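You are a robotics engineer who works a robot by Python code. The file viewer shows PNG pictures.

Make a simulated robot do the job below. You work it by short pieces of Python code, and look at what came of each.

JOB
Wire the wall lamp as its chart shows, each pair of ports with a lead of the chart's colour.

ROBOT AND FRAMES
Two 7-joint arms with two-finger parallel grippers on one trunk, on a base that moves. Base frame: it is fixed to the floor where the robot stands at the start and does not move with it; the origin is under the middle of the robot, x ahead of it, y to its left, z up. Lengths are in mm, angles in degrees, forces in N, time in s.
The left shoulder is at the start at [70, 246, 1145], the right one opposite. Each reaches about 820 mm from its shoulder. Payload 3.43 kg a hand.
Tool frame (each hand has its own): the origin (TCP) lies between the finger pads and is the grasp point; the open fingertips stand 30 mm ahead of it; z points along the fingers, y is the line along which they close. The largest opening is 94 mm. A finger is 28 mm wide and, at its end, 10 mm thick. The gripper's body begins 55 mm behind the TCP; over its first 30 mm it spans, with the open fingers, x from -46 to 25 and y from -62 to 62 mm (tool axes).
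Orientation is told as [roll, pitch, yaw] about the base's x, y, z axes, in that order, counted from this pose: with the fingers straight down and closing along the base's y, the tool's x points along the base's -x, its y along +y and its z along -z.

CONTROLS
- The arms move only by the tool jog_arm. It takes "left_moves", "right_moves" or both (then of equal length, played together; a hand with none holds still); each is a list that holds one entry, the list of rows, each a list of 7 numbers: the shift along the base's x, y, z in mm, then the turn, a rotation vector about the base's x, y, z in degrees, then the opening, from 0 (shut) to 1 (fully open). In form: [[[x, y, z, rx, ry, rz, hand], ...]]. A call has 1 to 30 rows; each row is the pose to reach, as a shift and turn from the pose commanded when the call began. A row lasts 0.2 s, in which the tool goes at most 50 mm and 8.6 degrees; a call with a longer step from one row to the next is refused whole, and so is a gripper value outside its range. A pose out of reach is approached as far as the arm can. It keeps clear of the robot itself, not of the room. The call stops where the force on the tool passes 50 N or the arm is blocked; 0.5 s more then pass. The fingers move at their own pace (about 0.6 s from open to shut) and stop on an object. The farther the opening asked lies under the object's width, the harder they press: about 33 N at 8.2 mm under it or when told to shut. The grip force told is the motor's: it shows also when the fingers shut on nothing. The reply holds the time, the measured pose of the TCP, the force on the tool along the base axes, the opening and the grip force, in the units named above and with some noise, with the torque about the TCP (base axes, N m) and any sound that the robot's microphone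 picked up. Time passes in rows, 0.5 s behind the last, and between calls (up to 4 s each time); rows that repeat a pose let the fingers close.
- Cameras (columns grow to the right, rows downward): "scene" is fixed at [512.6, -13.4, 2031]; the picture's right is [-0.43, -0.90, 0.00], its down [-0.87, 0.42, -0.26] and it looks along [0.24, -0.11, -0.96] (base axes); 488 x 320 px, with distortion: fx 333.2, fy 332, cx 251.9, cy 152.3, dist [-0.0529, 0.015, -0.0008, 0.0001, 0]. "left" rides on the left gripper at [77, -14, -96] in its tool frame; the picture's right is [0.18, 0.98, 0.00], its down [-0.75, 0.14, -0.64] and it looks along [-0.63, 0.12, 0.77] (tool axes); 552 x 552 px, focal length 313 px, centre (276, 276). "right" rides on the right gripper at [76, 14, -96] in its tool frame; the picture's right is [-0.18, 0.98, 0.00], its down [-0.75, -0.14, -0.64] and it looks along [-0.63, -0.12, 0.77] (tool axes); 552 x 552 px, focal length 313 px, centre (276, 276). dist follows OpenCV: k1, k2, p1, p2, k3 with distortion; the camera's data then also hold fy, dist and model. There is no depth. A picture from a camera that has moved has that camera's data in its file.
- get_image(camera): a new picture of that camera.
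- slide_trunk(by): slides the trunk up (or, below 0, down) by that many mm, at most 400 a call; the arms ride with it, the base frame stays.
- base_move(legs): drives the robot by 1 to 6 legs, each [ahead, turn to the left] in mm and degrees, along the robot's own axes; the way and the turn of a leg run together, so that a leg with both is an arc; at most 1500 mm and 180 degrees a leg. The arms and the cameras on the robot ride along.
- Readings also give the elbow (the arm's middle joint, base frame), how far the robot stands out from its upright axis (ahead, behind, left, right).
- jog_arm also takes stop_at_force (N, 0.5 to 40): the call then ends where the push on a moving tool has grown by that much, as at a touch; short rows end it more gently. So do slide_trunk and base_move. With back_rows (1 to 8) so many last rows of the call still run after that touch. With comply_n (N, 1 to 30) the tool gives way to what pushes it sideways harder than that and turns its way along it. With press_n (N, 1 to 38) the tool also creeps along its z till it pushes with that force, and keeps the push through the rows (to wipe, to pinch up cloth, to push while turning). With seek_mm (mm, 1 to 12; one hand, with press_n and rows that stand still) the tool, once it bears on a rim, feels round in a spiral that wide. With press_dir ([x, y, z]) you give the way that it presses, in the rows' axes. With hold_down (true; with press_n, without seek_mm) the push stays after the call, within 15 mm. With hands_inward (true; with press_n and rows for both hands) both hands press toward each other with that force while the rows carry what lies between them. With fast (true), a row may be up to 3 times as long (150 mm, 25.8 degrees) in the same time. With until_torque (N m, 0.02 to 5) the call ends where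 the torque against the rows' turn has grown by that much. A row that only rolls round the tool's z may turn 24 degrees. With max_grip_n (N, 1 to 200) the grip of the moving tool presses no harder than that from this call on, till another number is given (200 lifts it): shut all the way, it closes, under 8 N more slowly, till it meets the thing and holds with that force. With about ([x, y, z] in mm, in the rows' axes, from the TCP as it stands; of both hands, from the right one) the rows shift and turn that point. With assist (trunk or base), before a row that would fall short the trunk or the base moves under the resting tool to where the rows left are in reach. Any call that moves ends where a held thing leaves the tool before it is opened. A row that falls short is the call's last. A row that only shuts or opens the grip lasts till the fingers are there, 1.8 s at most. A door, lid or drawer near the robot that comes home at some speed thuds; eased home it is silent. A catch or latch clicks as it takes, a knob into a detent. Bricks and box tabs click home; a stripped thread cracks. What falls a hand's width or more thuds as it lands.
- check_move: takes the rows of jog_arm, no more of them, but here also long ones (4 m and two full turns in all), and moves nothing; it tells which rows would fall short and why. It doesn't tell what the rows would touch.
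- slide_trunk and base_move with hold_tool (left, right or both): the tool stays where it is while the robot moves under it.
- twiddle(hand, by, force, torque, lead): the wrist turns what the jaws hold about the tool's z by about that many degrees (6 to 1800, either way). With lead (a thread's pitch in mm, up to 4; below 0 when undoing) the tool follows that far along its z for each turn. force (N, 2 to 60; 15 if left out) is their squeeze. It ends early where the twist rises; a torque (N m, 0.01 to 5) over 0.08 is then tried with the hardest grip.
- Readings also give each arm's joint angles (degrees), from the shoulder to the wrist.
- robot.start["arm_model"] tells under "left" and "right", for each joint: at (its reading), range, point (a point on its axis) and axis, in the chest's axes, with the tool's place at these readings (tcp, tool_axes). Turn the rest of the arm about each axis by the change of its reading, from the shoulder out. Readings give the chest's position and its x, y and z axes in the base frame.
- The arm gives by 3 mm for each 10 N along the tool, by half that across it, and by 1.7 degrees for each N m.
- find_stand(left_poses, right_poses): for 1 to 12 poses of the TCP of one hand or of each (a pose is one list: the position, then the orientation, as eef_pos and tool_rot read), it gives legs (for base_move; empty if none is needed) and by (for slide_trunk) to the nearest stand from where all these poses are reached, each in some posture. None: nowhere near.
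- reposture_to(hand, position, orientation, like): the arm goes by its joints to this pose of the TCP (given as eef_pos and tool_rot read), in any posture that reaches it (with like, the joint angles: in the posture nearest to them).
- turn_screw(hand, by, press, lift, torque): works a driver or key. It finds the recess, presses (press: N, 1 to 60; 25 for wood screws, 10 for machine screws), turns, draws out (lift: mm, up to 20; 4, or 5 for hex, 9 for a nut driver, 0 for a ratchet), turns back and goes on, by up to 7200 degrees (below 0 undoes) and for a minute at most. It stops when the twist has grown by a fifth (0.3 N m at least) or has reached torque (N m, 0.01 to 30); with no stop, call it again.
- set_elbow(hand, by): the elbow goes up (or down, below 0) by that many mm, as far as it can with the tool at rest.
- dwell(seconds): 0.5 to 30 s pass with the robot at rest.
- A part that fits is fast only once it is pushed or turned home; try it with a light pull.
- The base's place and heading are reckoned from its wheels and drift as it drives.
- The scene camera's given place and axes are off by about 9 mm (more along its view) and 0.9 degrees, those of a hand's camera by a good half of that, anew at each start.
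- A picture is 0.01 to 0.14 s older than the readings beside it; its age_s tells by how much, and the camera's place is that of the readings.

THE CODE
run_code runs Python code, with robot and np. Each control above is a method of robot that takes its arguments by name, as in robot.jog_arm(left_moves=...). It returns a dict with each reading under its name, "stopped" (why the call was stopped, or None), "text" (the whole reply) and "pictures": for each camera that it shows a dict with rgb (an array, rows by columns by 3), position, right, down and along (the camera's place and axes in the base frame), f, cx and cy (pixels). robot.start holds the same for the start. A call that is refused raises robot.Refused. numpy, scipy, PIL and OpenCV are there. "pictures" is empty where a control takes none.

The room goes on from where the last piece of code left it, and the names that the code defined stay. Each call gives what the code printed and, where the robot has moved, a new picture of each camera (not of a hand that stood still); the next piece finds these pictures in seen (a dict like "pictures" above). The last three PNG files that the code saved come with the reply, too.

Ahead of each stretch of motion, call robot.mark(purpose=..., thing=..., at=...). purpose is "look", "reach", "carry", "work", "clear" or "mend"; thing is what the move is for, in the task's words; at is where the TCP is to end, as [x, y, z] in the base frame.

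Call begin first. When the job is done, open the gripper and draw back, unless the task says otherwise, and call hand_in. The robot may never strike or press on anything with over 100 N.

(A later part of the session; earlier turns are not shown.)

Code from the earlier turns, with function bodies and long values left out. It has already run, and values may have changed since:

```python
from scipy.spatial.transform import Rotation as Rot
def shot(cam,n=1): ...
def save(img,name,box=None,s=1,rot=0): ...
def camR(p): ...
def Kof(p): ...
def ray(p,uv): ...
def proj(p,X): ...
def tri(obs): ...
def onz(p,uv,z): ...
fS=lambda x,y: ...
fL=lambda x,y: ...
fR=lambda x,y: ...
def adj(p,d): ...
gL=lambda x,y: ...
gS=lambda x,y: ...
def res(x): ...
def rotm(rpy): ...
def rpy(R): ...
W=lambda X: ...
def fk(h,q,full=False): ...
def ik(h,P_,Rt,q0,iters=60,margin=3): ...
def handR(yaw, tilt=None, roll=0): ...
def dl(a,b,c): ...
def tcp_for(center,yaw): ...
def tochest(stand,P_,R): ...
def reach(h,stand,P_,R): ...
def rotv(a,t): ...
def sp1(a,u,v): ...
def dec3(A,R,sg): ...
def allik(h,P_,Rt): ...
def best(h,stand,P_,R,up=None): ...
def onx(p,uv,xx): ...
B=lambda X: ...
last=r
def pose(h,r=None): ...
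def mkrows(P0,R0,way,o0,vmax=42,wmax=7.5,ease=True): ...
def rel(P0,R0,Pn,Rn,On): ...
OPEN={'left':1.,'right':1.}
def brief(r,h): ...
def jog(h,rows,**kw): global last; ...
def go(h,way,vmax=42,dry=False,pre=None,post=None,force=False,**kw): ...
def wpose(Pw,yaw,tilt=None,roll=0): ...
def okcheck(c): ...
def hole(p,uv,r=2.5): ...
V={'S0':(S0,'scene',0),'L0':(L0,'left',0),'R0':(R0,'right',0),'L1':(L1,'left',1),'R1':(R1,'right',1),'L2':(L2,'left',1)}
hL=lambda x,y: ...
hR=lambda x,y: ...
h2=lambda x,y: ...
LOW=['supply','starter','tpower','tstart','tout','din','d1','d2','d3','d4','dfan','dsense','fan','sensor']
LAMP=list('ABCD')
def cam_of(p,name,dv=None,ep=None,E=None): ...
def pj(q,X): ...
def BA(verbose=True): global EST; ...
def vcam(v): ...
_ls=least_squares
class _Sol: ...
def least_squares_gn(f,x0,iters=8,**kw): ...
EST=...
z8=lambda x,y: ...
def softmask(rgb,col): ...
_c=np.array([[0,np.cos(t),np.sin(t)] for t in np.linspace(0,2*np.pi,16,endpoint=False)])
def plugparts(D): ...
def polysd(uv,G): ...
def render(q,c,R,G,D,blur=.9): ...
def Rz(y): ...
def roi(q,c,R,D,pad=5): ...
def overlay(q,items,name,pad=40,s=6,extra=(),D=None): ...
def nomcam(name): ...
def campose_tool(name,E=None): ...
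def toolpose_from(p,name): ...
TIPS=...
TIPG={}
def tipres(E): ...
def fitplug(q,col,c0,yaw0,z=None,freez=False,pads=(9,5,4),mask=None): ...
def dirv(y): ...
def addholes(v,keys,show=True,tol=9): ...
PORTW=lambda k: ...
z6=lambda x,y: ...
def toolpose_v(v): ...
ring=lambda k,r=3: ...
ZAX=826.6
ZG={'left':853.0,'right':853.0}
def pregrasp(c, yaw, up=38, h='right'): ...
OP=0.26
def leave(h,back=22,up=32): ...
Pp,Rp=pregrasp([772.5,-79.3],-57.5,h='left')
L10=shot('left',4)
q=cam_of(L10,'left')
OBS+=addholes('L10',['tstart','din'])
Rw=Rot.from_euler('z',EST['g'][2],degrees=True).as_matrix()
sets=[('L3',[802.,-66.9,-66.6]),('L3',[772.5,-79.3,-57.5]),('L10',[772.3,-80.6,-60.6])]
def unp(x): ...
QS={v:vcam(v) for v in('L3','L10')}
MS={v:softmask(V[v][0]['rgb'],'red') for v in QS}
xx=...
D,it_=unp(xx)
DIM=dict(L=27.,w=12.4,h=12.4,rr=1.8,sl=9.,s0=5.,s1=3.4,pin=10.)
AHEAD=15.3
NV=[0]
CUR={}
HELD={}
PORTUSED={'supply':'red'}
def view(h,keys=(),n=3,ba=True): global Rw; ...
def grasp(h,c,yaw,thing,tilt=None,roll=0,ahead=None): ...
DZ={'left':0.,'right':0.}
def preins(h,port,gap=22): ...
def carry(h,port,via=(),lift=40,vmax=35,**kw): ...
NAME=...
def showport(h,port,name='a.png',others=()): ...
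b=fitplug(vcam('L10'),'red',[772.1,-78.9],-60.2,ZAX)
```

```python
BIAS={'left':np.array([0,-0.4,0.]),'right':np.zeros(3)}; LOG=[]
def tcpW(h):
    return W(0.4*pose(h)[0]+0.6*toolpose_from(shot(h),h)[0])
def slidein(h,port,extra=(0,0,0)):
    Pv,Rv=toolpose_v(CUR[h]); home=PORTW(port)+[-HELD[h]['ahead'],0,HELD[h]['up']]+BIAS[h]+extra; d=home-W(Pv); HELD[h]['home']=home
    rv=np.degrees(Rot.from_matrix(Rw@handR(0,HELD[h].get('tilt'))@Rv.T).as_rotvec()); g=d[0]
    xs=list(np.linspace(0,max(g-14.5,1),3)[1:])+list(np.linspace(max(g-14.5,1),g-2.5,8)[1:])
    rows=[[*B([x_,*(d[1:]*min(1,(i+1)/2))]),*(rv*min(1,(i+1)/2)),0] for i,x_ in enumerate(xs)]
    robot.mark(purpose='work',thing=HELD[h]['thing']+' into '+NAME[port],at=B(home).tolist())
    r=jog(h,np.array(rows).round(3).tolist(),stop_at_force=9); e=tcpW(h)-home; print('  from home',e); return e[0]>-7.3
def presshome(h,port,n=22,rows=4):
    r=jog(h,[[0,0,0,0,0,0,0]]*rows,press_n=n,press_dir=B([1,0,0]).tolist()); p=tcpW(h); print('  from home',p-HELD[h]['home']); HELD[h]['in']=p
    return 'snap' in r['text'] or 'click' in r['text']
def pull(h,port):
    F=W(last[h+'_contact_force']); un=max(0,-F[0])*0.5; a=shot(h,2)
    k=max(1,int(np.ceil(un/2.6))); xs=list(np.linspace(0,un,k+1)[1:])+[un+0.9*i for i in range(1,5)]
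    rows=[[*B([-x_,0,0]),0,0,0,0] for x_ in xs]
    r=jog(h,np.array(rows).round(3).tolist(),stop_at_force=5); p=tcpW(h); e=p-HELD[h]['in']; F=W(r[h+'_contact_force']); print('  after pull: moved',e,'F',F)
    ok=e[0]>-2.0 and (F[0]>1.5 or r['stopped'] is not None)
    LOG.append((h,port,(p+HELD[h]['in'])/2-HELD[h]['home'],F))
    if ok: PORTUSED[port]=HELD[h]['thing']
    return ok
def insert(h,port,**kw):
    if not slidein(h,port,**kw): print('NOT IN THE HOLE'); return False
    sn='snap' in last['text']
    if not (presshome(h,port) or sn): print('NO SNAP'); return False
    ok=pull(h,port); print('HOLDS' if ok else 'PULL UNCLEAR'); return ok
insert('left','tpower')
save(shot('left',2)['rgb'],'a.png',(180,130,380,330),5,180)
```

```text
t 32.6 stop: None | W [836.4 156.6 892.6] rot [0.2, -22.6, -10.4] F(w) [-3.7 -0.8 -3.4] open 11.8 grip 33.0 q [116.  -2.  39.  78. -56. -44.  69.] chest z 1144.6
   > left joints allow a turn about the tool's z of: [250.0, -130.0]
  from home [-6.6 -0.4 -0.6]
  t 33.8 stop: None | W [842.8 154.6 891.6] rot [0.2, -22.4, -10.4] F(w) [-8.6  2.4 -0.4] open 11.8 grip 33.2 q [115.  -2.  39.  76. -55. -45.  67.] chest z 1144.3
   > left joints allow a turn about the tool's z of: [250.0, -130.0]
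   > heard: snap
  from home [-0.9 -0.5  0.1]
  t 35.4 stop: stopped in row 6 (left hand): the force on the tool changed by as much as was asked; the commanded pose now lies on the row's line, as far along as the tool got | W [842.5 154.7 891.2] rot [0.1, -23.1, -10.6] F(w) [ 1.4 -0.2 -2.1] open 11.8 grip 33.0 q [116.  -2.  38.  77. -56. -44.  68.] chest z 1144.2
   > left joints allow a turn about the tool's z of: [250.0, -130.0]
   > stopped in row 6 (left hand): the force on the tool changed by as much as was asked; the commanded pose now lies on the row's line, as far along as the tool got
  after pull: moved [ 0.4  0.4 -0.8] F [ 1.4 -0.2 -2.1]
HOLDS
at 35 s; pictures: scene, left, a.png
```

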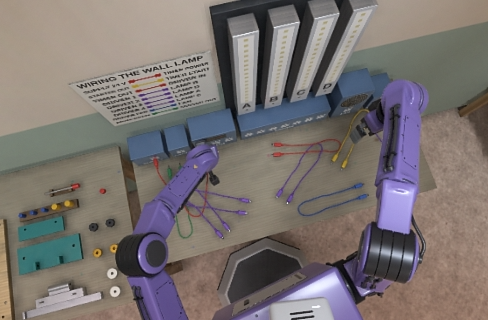

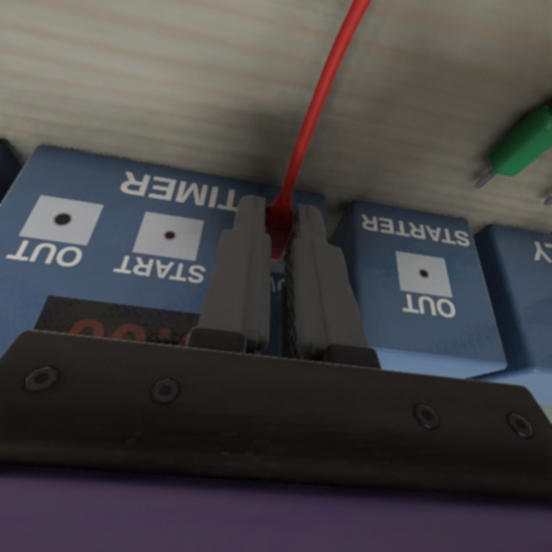

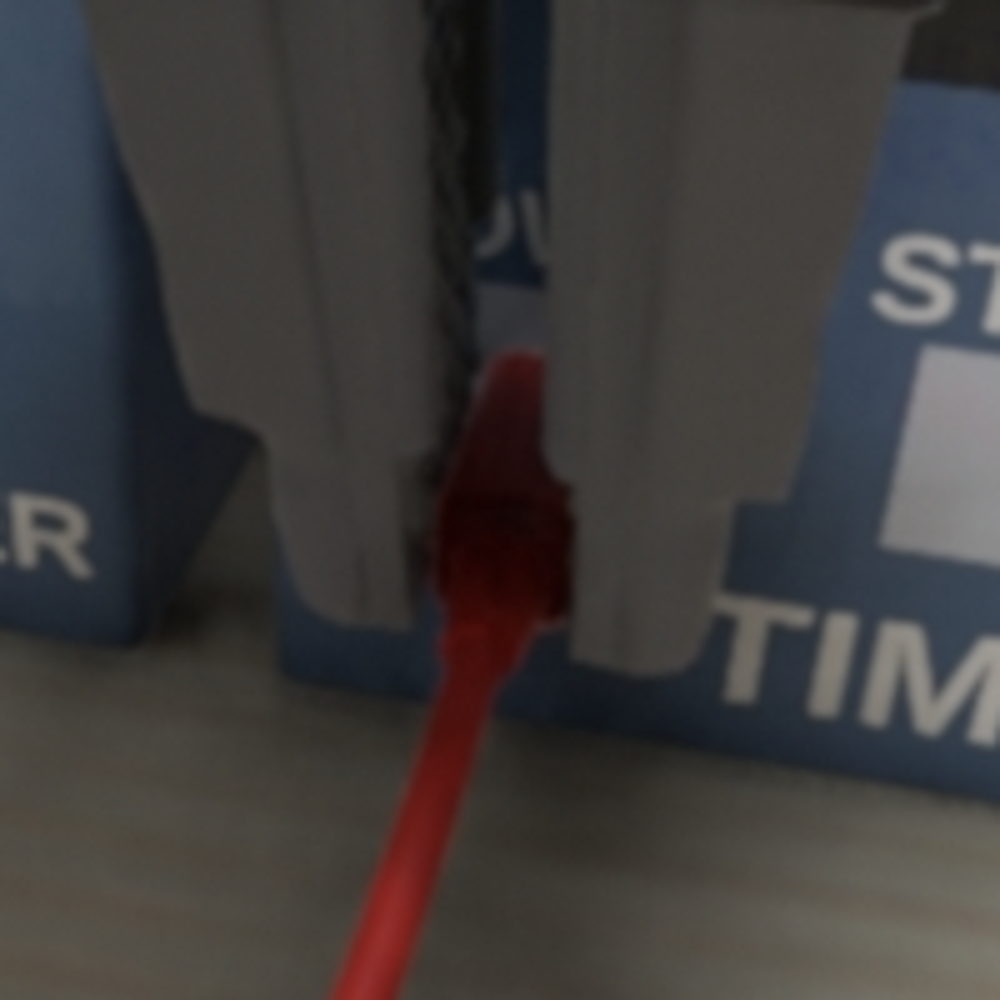

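```python
def plan(h,way,pre=None,vmax=42):
    P0,R0=pose(h); Pn,Rn,On=mkrows(P0,R0,way,OPEN[h] if pre is None else pre[-1],vmax); rows=rel(P0,R0,Pn,Rn,On)
    return [[0,0,0,0,0,0,o] for o in (pre or [])]+rows
PK=wpose([590,520,1090],-55)
Pp,Rp=pregrasp([751.7,-237.8],69.)
rl=plan('left',[leave('left'),(*wpose([740,270,1010],-12),OP),(*PK,0.6)],pre=[0.23])
rr=plan('right',[(Pp+[-15,-25,70],handR(55),0.35),(Pp,Rp,OP)])
n=max(len(rl),len(rr)); print(len(rl),len(rr))
rr=[[0,0,0,0,0,0,1.]]*(n-len(rr))+rr; rl=rl+[rl[-1]]*(n-len(rl))
c=robot.check_move(left_moves=[rl],right_moves=[rr]); print(c['text'])
if okcheck(c):
    robot.mark(purpose='reach',thing='second red lead',at=Pp.tolist())
    last=robot.jog_arm(left_moves=[rl],right_moves=[rr]); OPEN['left']=rl[-1][6]; OPEN['right']=OP; brief(last,'left'); brief(last,'right')
    v=view('right'); q=vcam(v)
    b=fitplug(q,'red',[751.7,-237.8],69,ZAX); print(b)
    overlay(q,[(b[0],Rz(b[1]))],'a.png',25,8); save(q['rgb'],'b.png',(0,0,552,380),2.4,180)
```

```text
15 11
every row is in reach
  t 40.2 stop: None | W [ 590.3  520.7 1092.4] rot [-0.1, -23.2, -65.1] F(w) [ 0.6 -0.6 -0.5] open 56.4 grip 0.0 q [ 158.   93.   44.  108.  -29. -118.   -4.] chest z 1144.6
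   > left joints allow a turn about the tool's z of: [160.0, -170.0]
   > right joints allow a turn about the tool's z of: [280.0, -150.0]
  t 40.2 stop: None | W [ 775.8 -112.6  892.4] rot [0.2, -23.0, 69.0] F(w) [-1.   0.7 -0.7] open 24.6 grip 0.1 q [140.  14.  -4. 108.  39. -35. -98.] chest z 1144.6
   > left joints allow a turn about the tool's z of: [160.0, -170.0]
   > right joints allow a turn about the tool's z of: [280.0, -150.0]
  view v2 TCP W [ 775.4 -113.3  891.3] rpy [  0.2 -22.9  68.9] corr [0. 0. 0.]
(array([ 750.8, -240.2,  826.6]), np.float64(69.61955634544118), np.float64(0.07422680708745265))
at 40 s; pictures: scene, right, left, a.png, b.png
```

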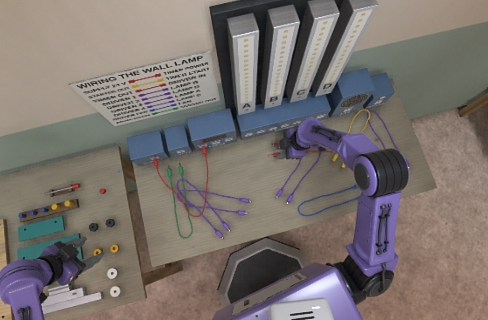

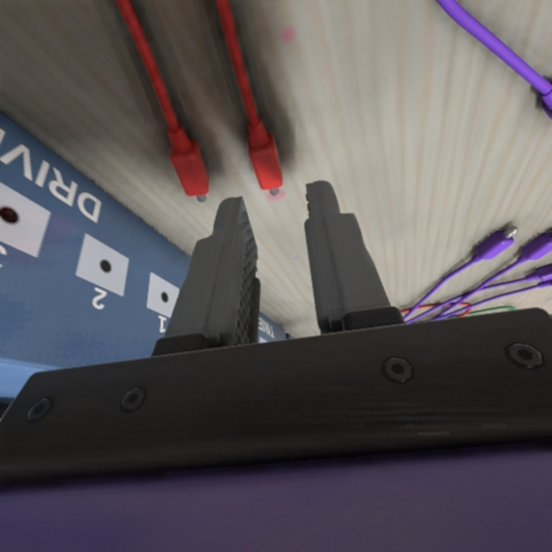

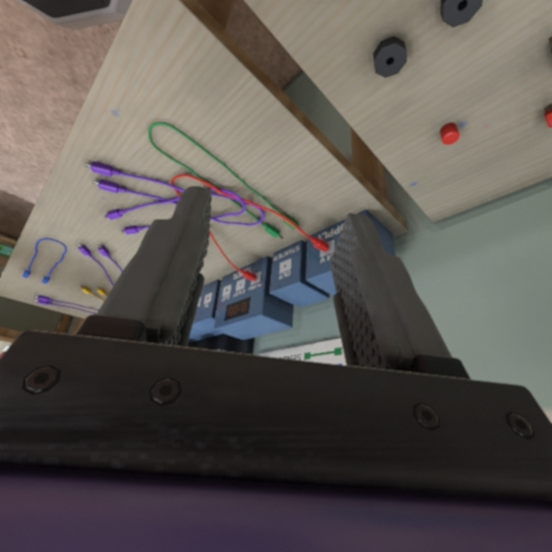

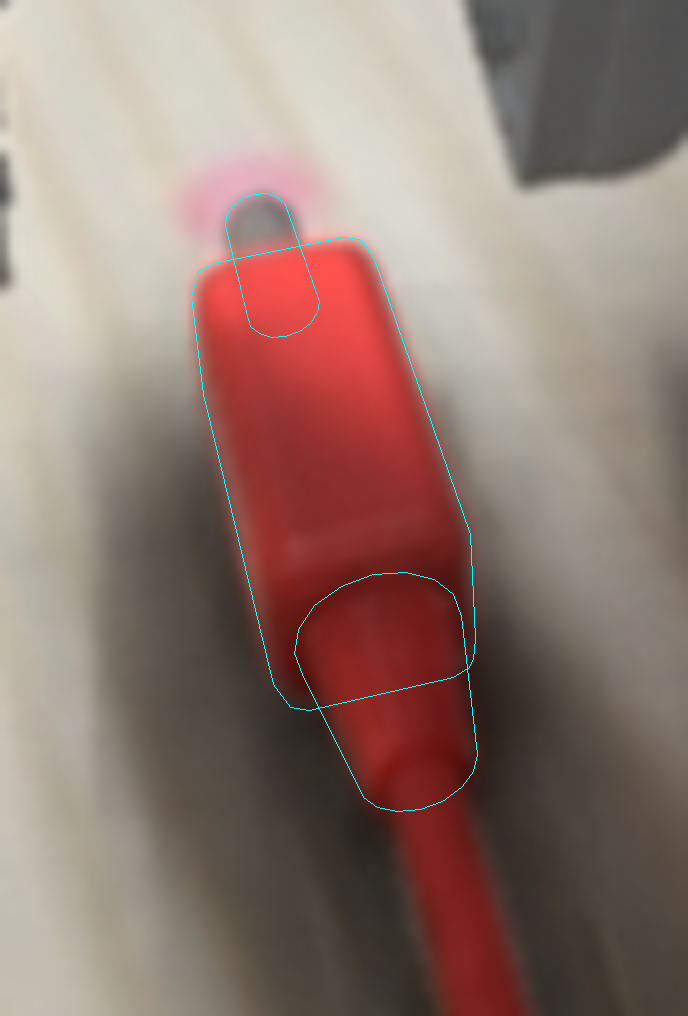

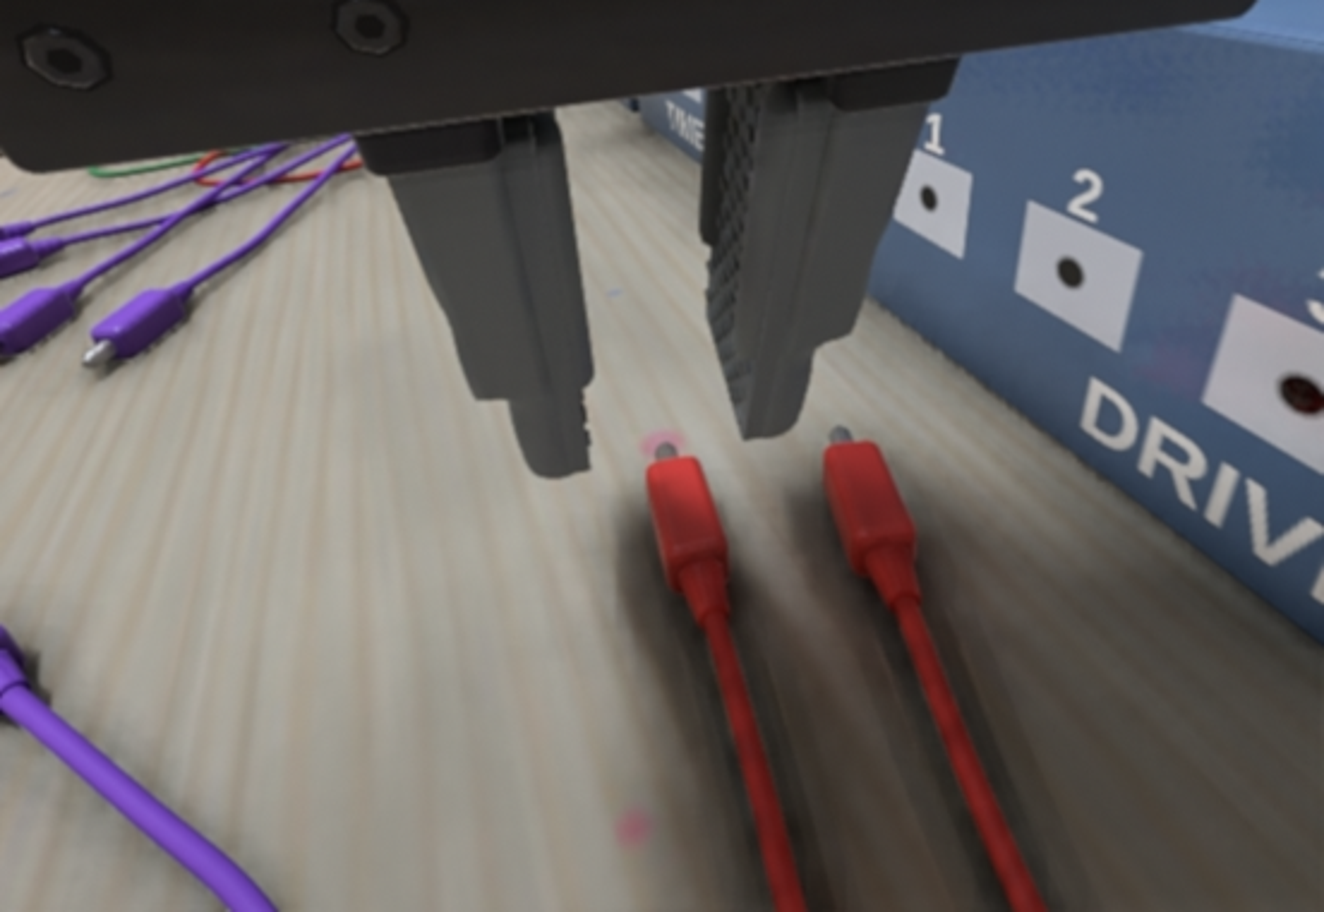

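```python
u24=lambda x,y:np.array([552-(x+.5)/2.4-.5,380-(y+.5)/2.4-.5])
p=V[v][0]
OBS+=[(v,'d1',hole(p,u24(928,198),6.5),.35),(v,'d2',hole(p,u24(1070,272),9),.4),(v,'d3',u24(1303,394),1.),(v,'pink',u24(663,445),1.),(v,'pink2',u24(634,827),.8),(v,'sp3',u24(614,293),.6)]
TIPS+=[('right',u24(589,470),1,1,24.6),('right',u24(744,439),1,-1,24.6)]
BA(); Rw=Rot.from_euler('z',EST['g'][2],degrees=True).as_matrix(); print(TIPG,tipres(EST).round(1),EST['v'][v],W(toolpose_v(v)[0]))
q=vcam(v); b=fitplug(q,'red',[751.7,-237.8],69,ZAX); b2=fitplug(q,'red',[784.8,-256.2],61,ZAX); print(b,b2)
for k in LOW+LAMP: print(k,PORTW(k),end='; ')
```

```text
cams [[-1.72  4.03  9.24 -0.26  0.48 -0.32]
 [ 0.06  1.    7.38  0.32  0.04  0.04]
 [-0.41  3.67  8.5  -0.37 -0.5   0.7 ]] 
sd [0.33 0.85 0.6  0.11 0.11 0.07 0.37 0.91 0.69 0.14 0.13 0.11] 
ep [ 0.96  0.44 -0.08] g [ 820.67  865.47  -10.46  871.78 1010.54  909.71] sd [1.04 0.99 0.1  0.42 1.29 0.99] rms 0.49
{'g': array([13.2,  1.1, -1.3,  0.1])} [-1.2 -1.3 -0.6 -0.4 -0.2 -1.5 -0.1  2.1  0.7  0.3  0.1  0.2  1.3  1.   0.7 -0.5  1.  -0.2 -0.6 -2.1 -0.1  0.8 -0.6  1.1  0.2  0.  -0.8 -0.3 -0.9  0.2] [ 0.6  0.3  0.7  0.  -0.  -0. ] [ 776.  -112.5  892. ]
(array([ 751.8, -239.3,  826.6]), np.float64(69.60798678696541), np.float64(0.07692634421720528)) (array([ 784.9, -258.2,  826.6]), np.float64(61.74682800578484), np.float64(0.08327037143339164))
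supply [871.8 333.6 865.5]; starter [871.7 238.2 865.5]; tpower [871.8 156.5 865.5]; tstart [871.8 108.5 865.4]; tout [871.8  60.4 865.4]; din [871.8 -13.6 865.5]; d1 [871.8 -59.5 865.5]; d2 [ 871.8 -105.5  865.5]; d3 [ 871.7 -151.4  865.5]; d4 [ 871.8 -197.4  865.5]; dfan [ 871.8 -243.3  865.5]; dsense [ 871.8 -289.3  865.5]; fan [ 871.8 -396.7  865.5]; sensor [ 871.8 -520.6  865.5]; A [ 909.7  -16.3 1010.5]; B [ 909.7 -106.2 1010.5]; C [ 909.7 -196.2 1010.5]; D [ 909.7 -286.1 1010.5];
at 40 s; pictures: none, as the robot has not moved
```

```python
def setz():
    global ZAX
    ZAX=EST['g'][1]-39.3; ZG['left']=ZG['right']=EST['g'][1]-12.7
setz(); b=fitplug(q,'red',b[0],b[1],ZAX)
if grasp('right',b[0],b[1],'second red lead'):
    carry('right','tout',via=[([782,10,903],25)])
    view('right',['tstart','din','d1']); showport('right','tout')
```

```text
descend [  4.   -1.7 -39.2] [-0.  -0.2  0.6]
  t 41.9 stop: None | W [ 778.9 -113.2  853.7] rot [0.1, -22.9, 69.5] F(w) [ 0.9 -0.4 -0.1] open 11.7 grip 33.3 q [ 133.   17.   -2.  105.   37.  -31. -102.] chest z 1144.6
   > right joints allow a turn about the tool's z of: [290.0, -140.0]
  held {'up': np.float64(26.658735696139843), 'ahead': 28.8, 'thing': 'second red lead'} z read 852.9
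  rows 13 check: every row is in reach
  t 46.5 stop: None | W [823.2  59.2 890.9] rot [0.1, -23.0, -10.6] F(w) [ 0.  -0.2  0.2] open 11.7 grip 33.3 q [128.  -2.  26.  94. -57. -36.  91.] chest z 1145.9
   > right joints allow a turn about the tool's z of: [90.0, -270.0]
   v3 tstart pred [385.6 247.2] seen [383.9 246.8] diff [-1.8 -0.5]
   v3 din pred [166.3 282.8] seen [164.2 282.2] diff [-2.1 -0.6]
   v3 d1 pred [ 93.4 294.6] seen [ 90.7 294.1] diff [-2.7 -0.5]
  view v3 TCP W [823.3  60.2 890.5] rpy [  0.1 -22.8 -10.6] corr [0.5 0.5 0.1]
  port - plug shoulder (W): [19.7  0.8  1.6]
at 47 s; pictures: scene, right, a.png
```

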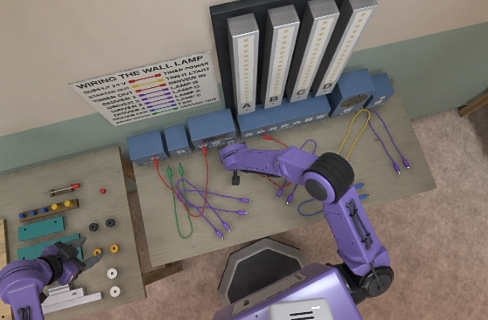

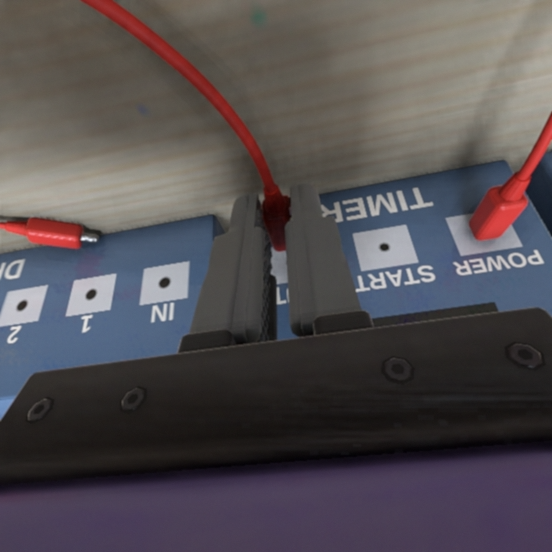

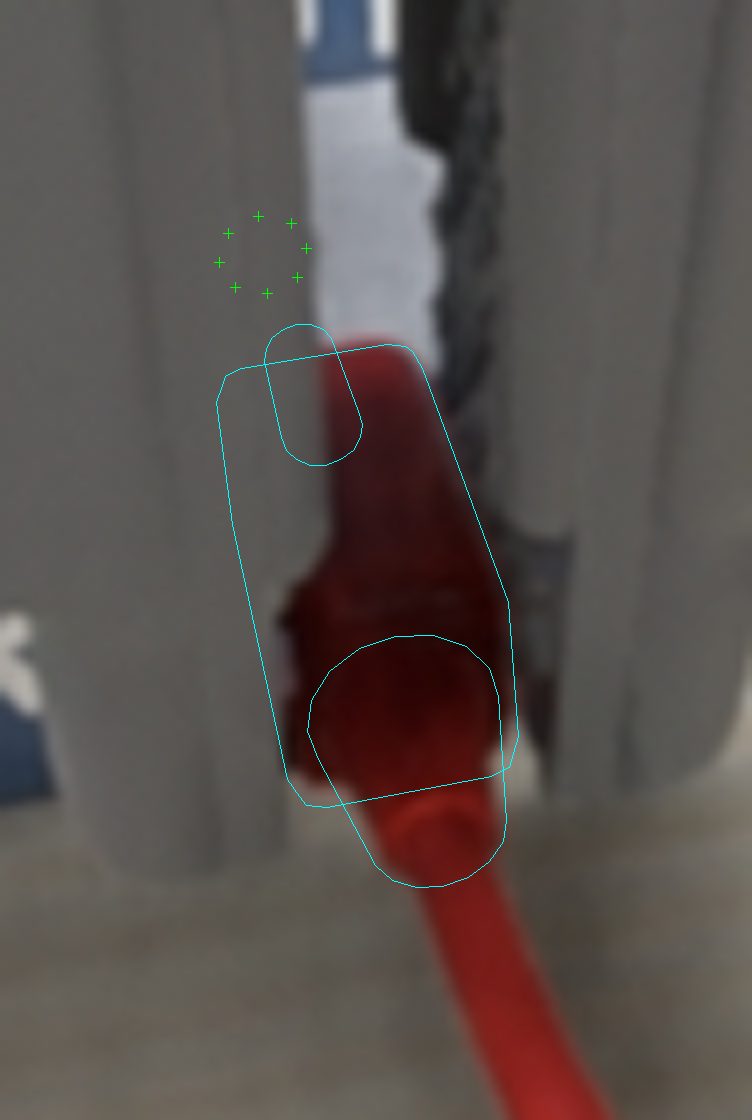

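```python
q=vcam(CUR['right']); c0=onz(q,(55,235),ZAX); print(W(c0))
b=fitplug(q,'red',c0,70,ZAX); print(W(b[0]),b[1]+10.46,b[2])
overlay(q,[(b[0],Rz(b[1]))],'a.png',35,8)
S1=shot('scene',4); save(S1['rgb'],'b.png',(220,100,400,220),7)
sc=cam_of(S1,'scene',None,EST['ep'])
for nm,uv in dict(drvTL=(170,572),drvTR=(886,390),fanT=(982,300)).items(): print(nm,onx(sc,gS(*uv),871.8))
```

```text
[860.2 -82.9 826.2]
[858.6 -81.4 826.2] 53.89744753792782 0.10446367628731529
drvTL [871.8  13.9 923.9]
drvTR [ 871.8 -312.7  930. ]
fanT [ 871.8 -333.9 1013.8]
at 47 s; pictures: a.png, b.png
```

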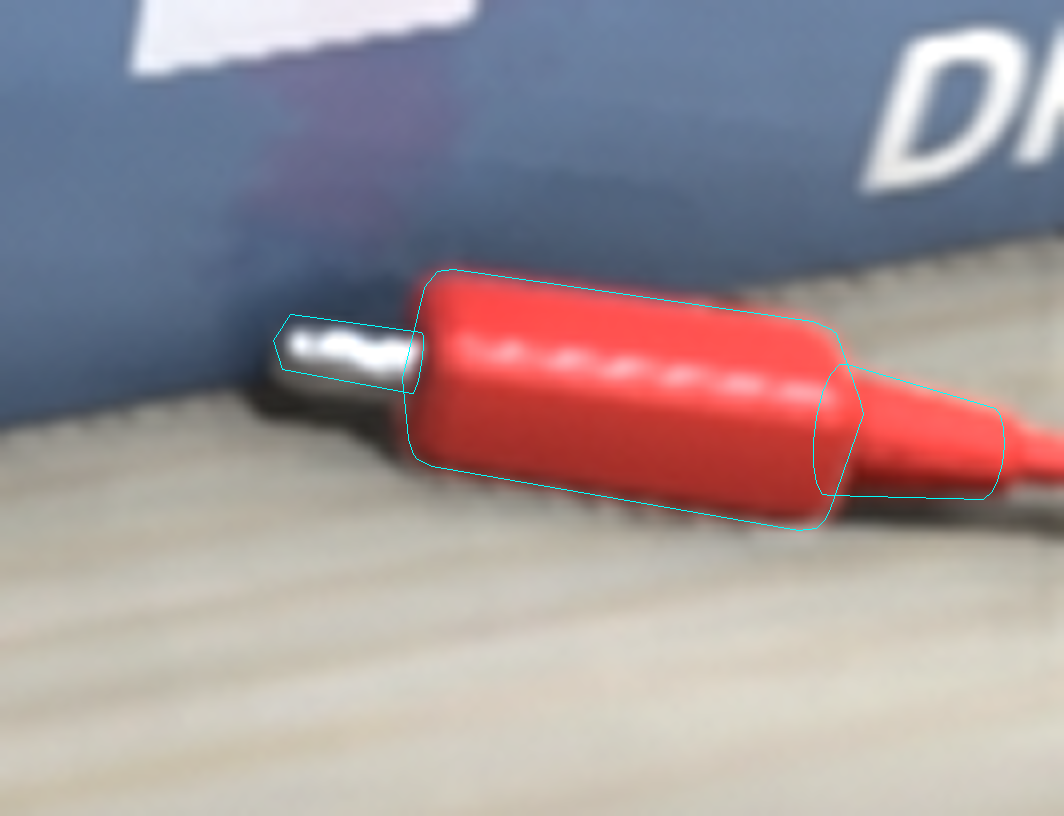

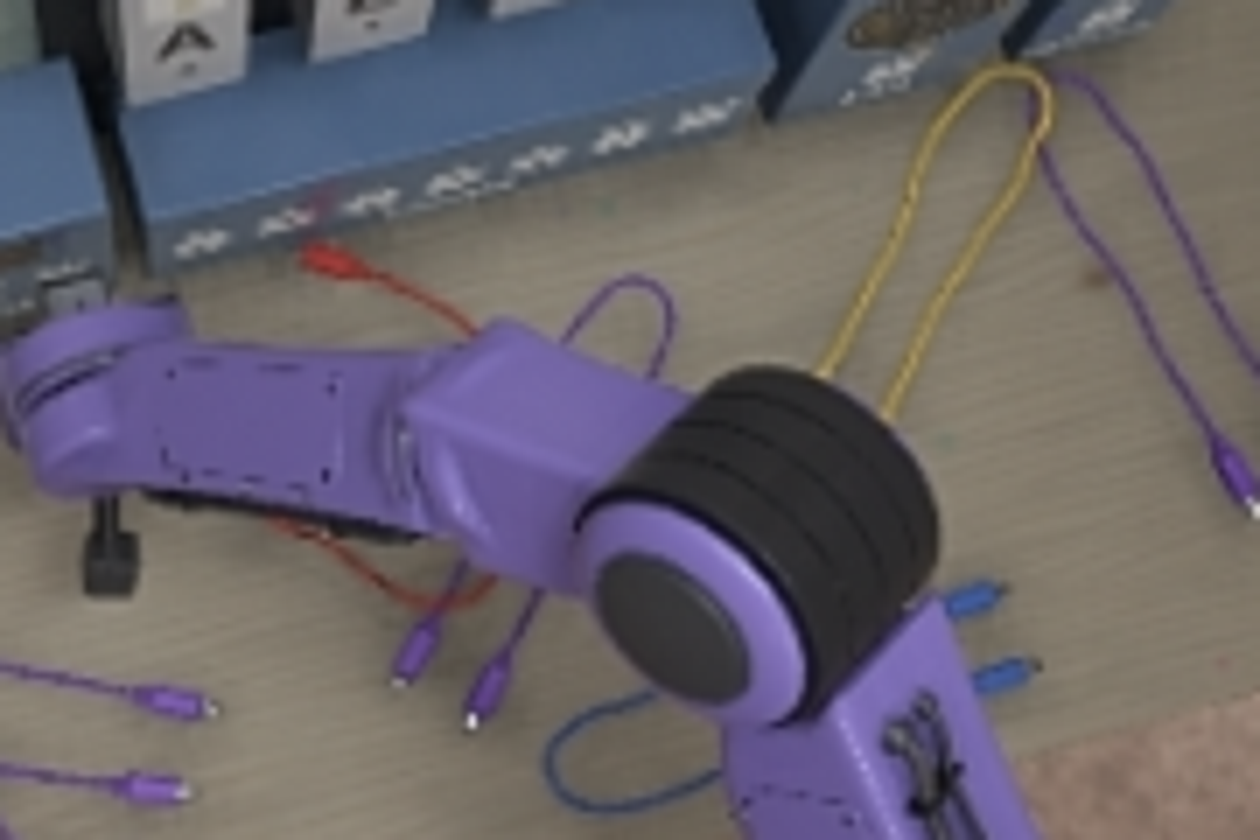

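```python
insert('right','tout')
v=view('right',['tstart','din','d1']); q=vcam(v); c0=onz(q,(40,218),ZAX)
save(q['rgb'],'a.png',(0,0,552,380),2.4,180)
```

```text
t 48.6 stop: None | W [836.6  61.  892.3] rot [-0.4, -22.5, -10.2] F(w) [-6.6 -2.  -4. ] open 11.7 grip 32.6 q [126.  -1.  27.  90. -54. -39.  87.] chest z 1146.0
   > right joints allow a turn about the tool's z of: [100.0, -270.0]
  from home [-6.   0.8  0.3]
  t 49.7 stop: None | W [842.1  60.5 892.1] rot [-0.5, -22.4, -10.2] F(w) [-12.9  -2.   -5. ] open 11.7 grip 33.3 q [125.  -1.  27.  88. -53. -40.  86.] chest z 1146.0
   > right joints allow a turn about the tool's z of: [110.0, -270.0]
   > heard: snap
  from home [-0.   1.2  0.2]
  t 51.5 stop: stopped in row 6 (right hand): the force on the tool changed by as much as was asked; the commanded pose now lies on the row's line, as far along as the tool got | W [841.9  60.3 891.8] rot [-0.3, -22.8, -10.2] F(w) [-0.4  3.  -2. ] open 11.7 grip 33.2 q [126.  -1.  26.  89. -54. -38.  86.] chest z 1144.6
   > right joints allow a turn about the tool's z of: [100.0, -270.0]
   > stopped in row 6 (right hand): the force on the tool changed by as much as was asked; the commanded pose now lies on the row's line, as far along as the tool got
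  after pull: moved [-0.9 -0.8 -0.7] F [-0.4  3.  -2. ]
HOLDS
   v4 tstart pred [385.6 225.4] seen [386.4 224.1] diff [ 0.9 -1.3]
   v4 din pred [143.7 264.9] seen [144.4 263.8] diff [ 0.7 -1.2]
   v4 d1 pred [ 63.7 278. ] seen [ 64.2 276.8] diff [ 0.5 -1.1]
  view v4 TCP W [842.3  60.8 891.9] rpy [ -0.1 -22.7 -10.2] corr [ 0.2 -0.4  0.4]
at 52 s; pictures: scene, right, a.png
```

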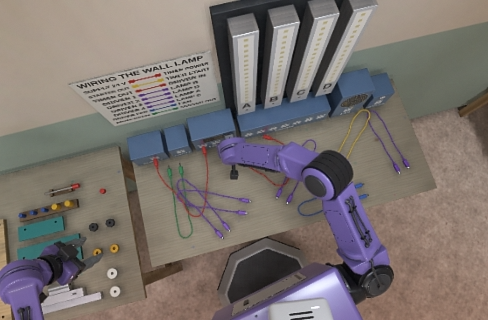

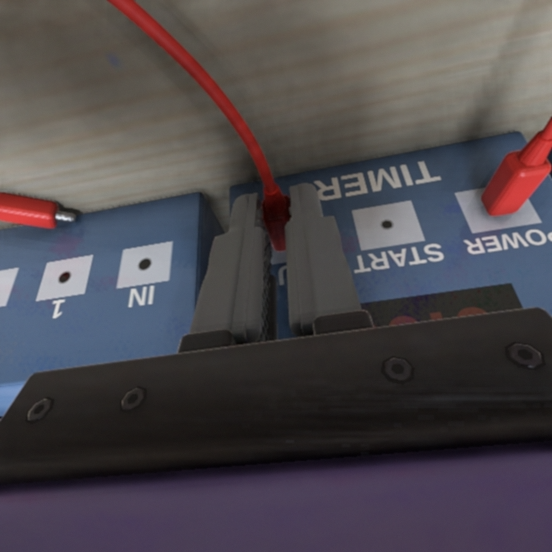

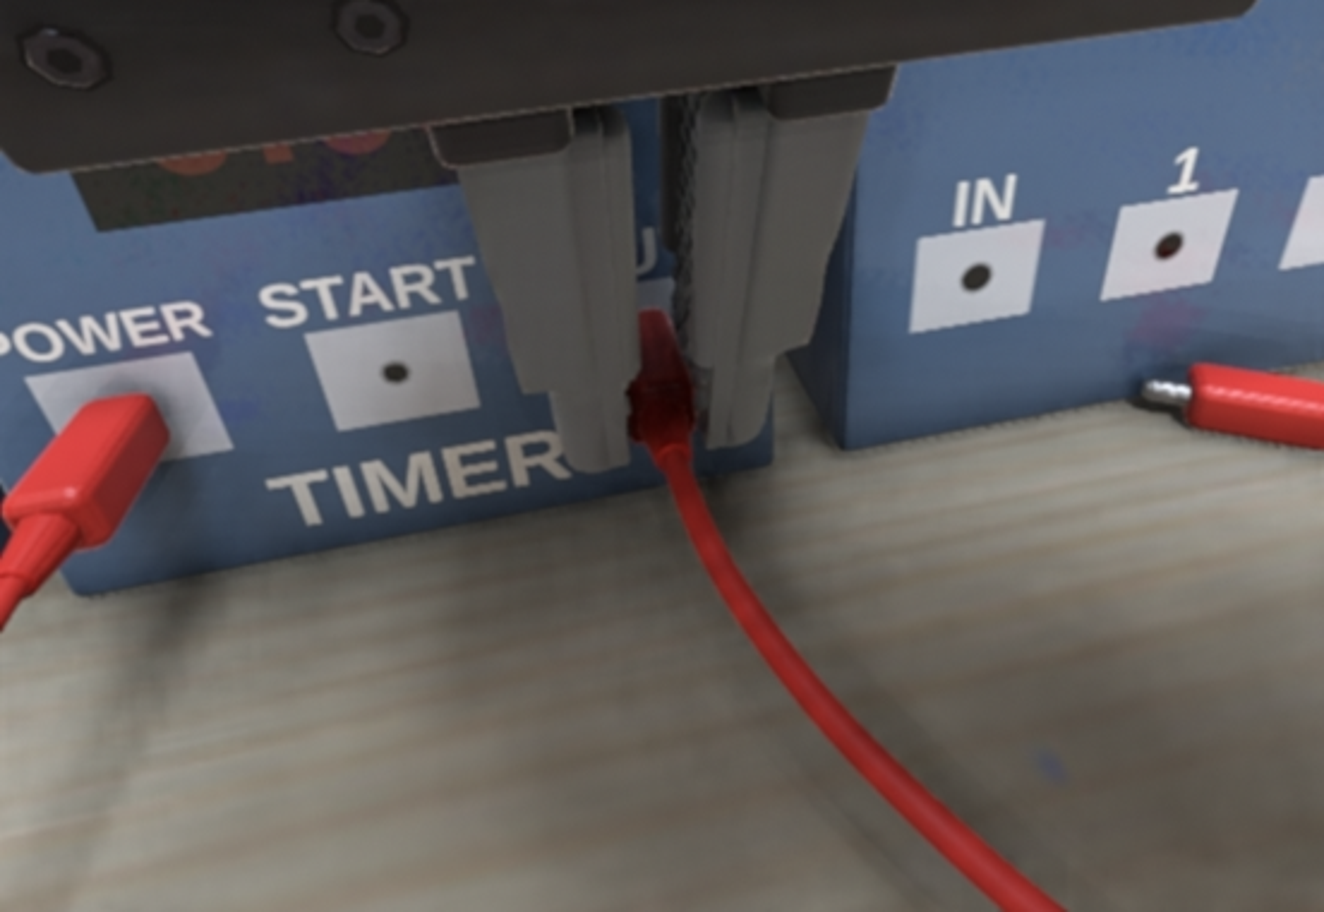

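```python
BIAS['right']=np.array([0,0.2,-0.4])
robot.mark(purpose='reach',thing='second red lead, other plug',at=B([828,-95,890]).tolist())
r=go('right',[leave('right',20,26),(*wpose([815,-30,915],10),0.36),(*wpose([828,-95,890],20),0.47)],pre=[0.23],vmax=35)
v=view('right',[]); q=vcam(v)
b=fitplug(q,'red',B([858.6,-81.4,ZAX]),54-10.46,ZAX); print(W(b[0]),b[1]+10.46,b[2])
overlay(q,[(b[0],Rz(b[1]))],'a.png',35,7,extra=[np.array([EST['X'][k] for k in ('din','d1','d2','d3')])][:0]); save(q['rgb'],'b.png',(0,0,552,380),2.4,180)
```

```text
rows 9 check: every row is in reach
  t 54.2 stop: None | W [826.8 -94.2 892.3] rot [0.3, -23.4, 9.5] F(w) [0.2 0.1 0.1] open 43.6 grip 0.0 q [135.  27.  16. 108. -72. -25.  56.] chest z 1144.7
   > right joints allow a turn about the tool's z of: [240.0, -230.0]
  view v5 TCP W [826.8 -93.4 892. ] rpy [  0.4 -23.3   9.5] corr [0. 0. 0.]
[857.6 -79.9 826.2] 56.213694239812504 0.0774388861741197
at 54 s; pictures: scene, right, a.png, b.png
```

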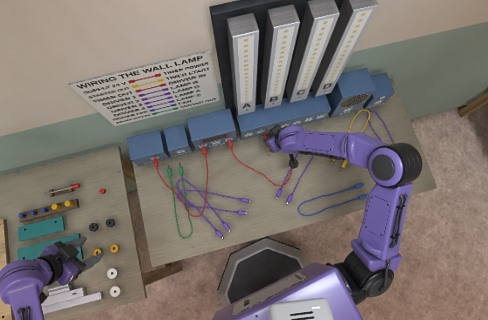

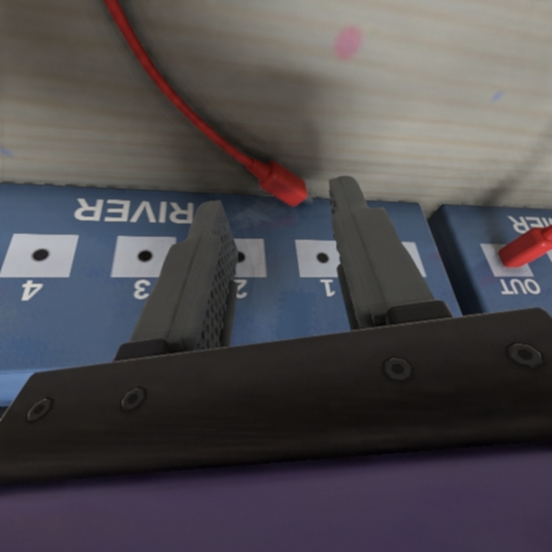

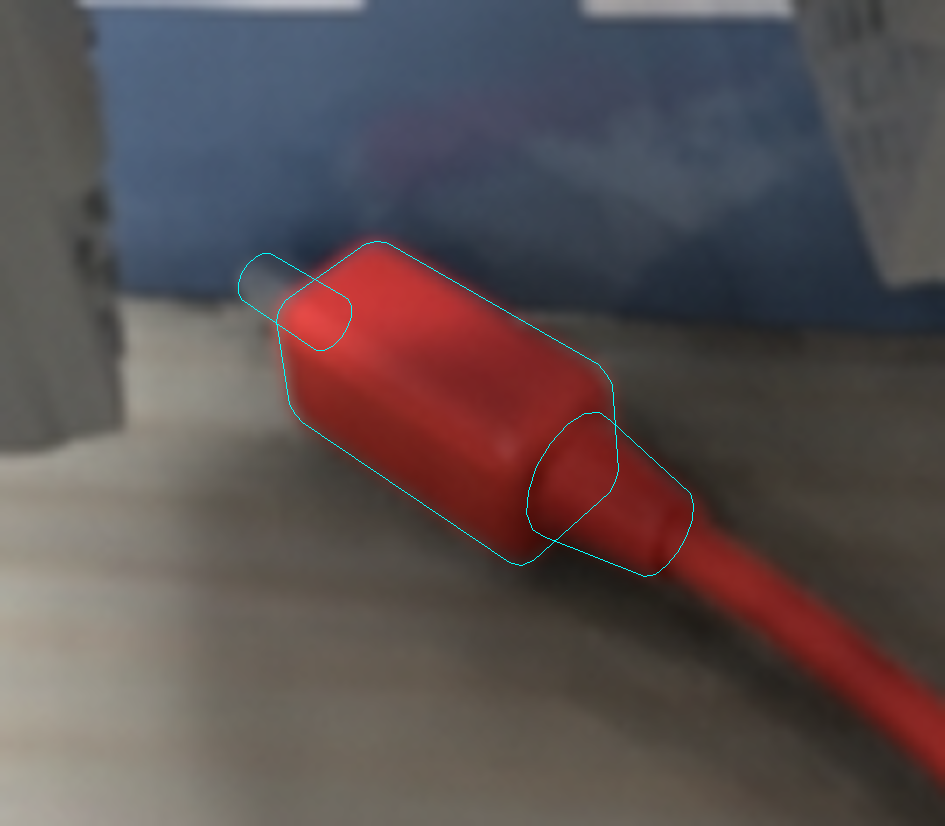

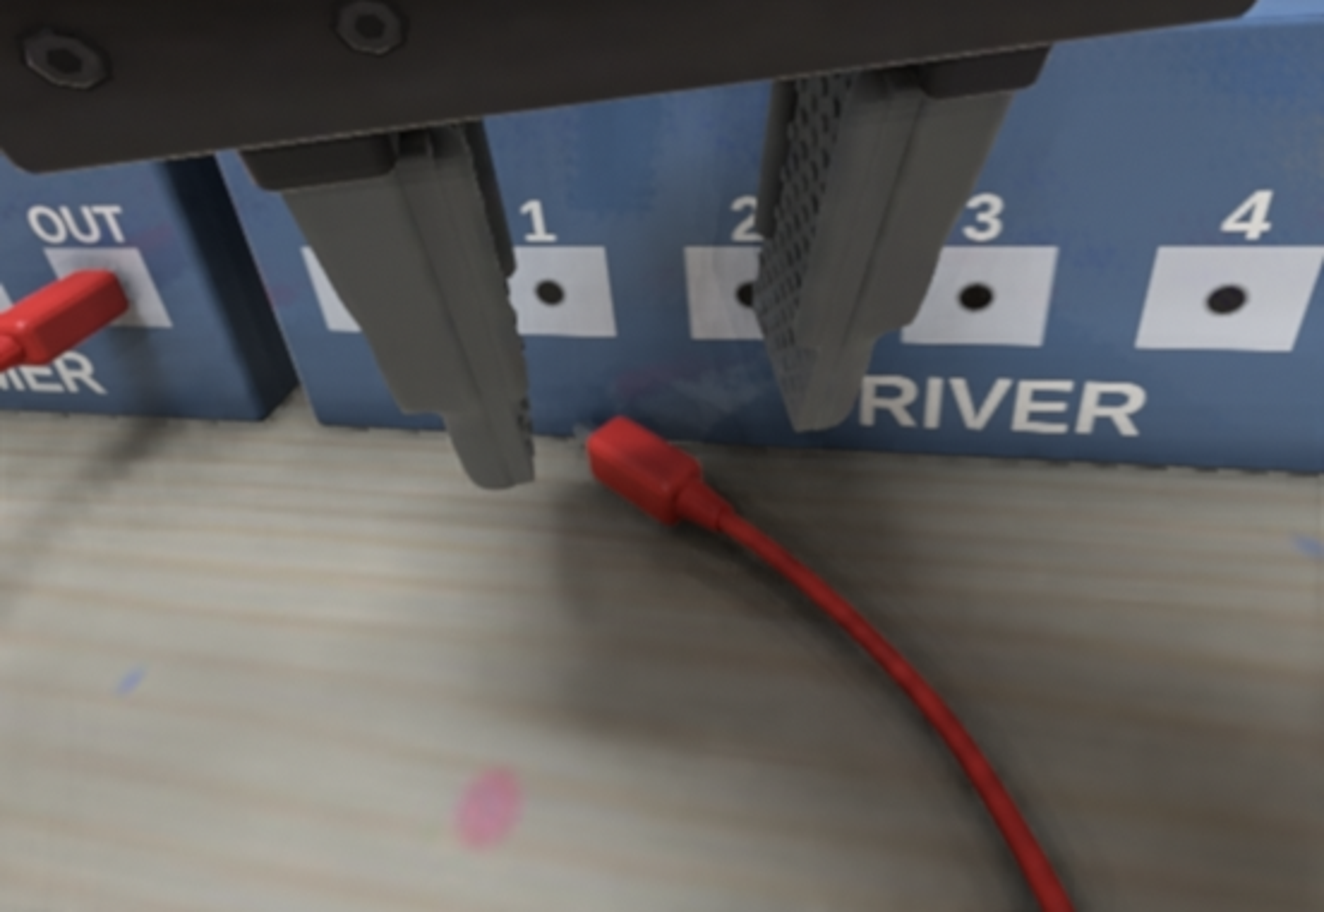

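```python
OBS+=addholes(v,['d1','d3','d4'])+[(v,'pink',u24(489,808),1.),(v,'sp3',u24(130,682),.8)]; BA(False); Rw=Rot.from_euler('z',EST['g'][2],degrees=True).as_matrix(); setz()
q=vcam(v); b=fitplug(q,'red',b[0],b[1],ZAX); C=W(b[0]); Pv,Rv=toolpose_v(v); print(C,W(Pv),ZG)
a_=dirv(20); r_=dirv(-70)
for uv in [(740,528),(800,575),(860,630),(920,690)]:
    X=W(onz(q,u24(*uv),ZAX-2))-C; print('cable a,r',round(X@a_,1),round(X@r_,1))
T0=C-27.5*a_+3*r_; T0[2]=ZG['right']+0.3
print('outer front corner x',(T0+24.6*a_+33*r_)[0])
d=T0-W(Pv); rv=np.degrees(Rot.from_matrix(Rw@handR(20)@Rv.T).as_rotvec())
rows=[[*B([d[0],d[1],d[2]*f]),*rv,.47] for f in (.3,.65,.9,1)]
for i in range(1,6): rows.append([*B(d-r_*15*i/5),*rv,.47-(.47-.2)*i/5])
robot.mark(purpose='mend',thing='second red lead, plug lying against the driver',at=B(T0-15*r_).tolist())
r=jog('right',np.array(rows).round(3).tolist())
v=view('right',[]); q=vcam(v); Pv,Rv=toolpose_v(v)
b=fitplug(q,'red',Pv+B(a_*22-r_*-3),20-10.46,ZAX); print(W(b[0]),b[1]+10.46,b[2],'rel',(b[0]-Pv)@Rz(20-10.46))
overlay(q,[(b[0],Rz(b[1]))],'a.png',35,7); save(q['rgb'],'b.png',(0,0,552,380),2.4,180)
```

```text
v5 d1 pred [322.2 258.4] seen [322.2 257.4] diff [ 0.  -0.9]
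   v5 d3 pred [144.8 256.2] seen [144.7 255.6] diff [-0.2 -0.6]
   v5 d4 pred [ 40.6 254.9] seen [ 40.1 254.5] diff [-0.4 -0.4]
[858.4 -79.5 826. ] [827.2 -93.2 892.2] {'left': np.float64(852.5983298892809), 'right': np.float64(852.5983298892809)}
cable a,r -20.8 17.1
cable a,r -35.1 25.2
cable a,r -48.9 31.5
cable a,r -61.5 36.6
outer front corner x 868.0137723220885
  t 56.4 stop: None | W [827.5 -78.  853.9] rot [-0.5, -23.2, 9.8] F(w) [-2.2 -0.3  0. ] open 19.1 grip 1.3 q [129.  20.  15. 105. -81. -19.  66.] chest z 1145.9
   > right joints allow a turn about the tool's z of: [240.0, -240.0]
  view v6 TCP W [827.3 -78.2 854. ] rpy [ -0.5 -23.1   9.9] corr [0. 0. 0.]
[853.9 -69.5 826. ] 27.22042370871997 0.45987396329378777 rel [ 27.9  -1.  -28. ]
at 56 s; pictures: scene, right, a.png, b.png
```

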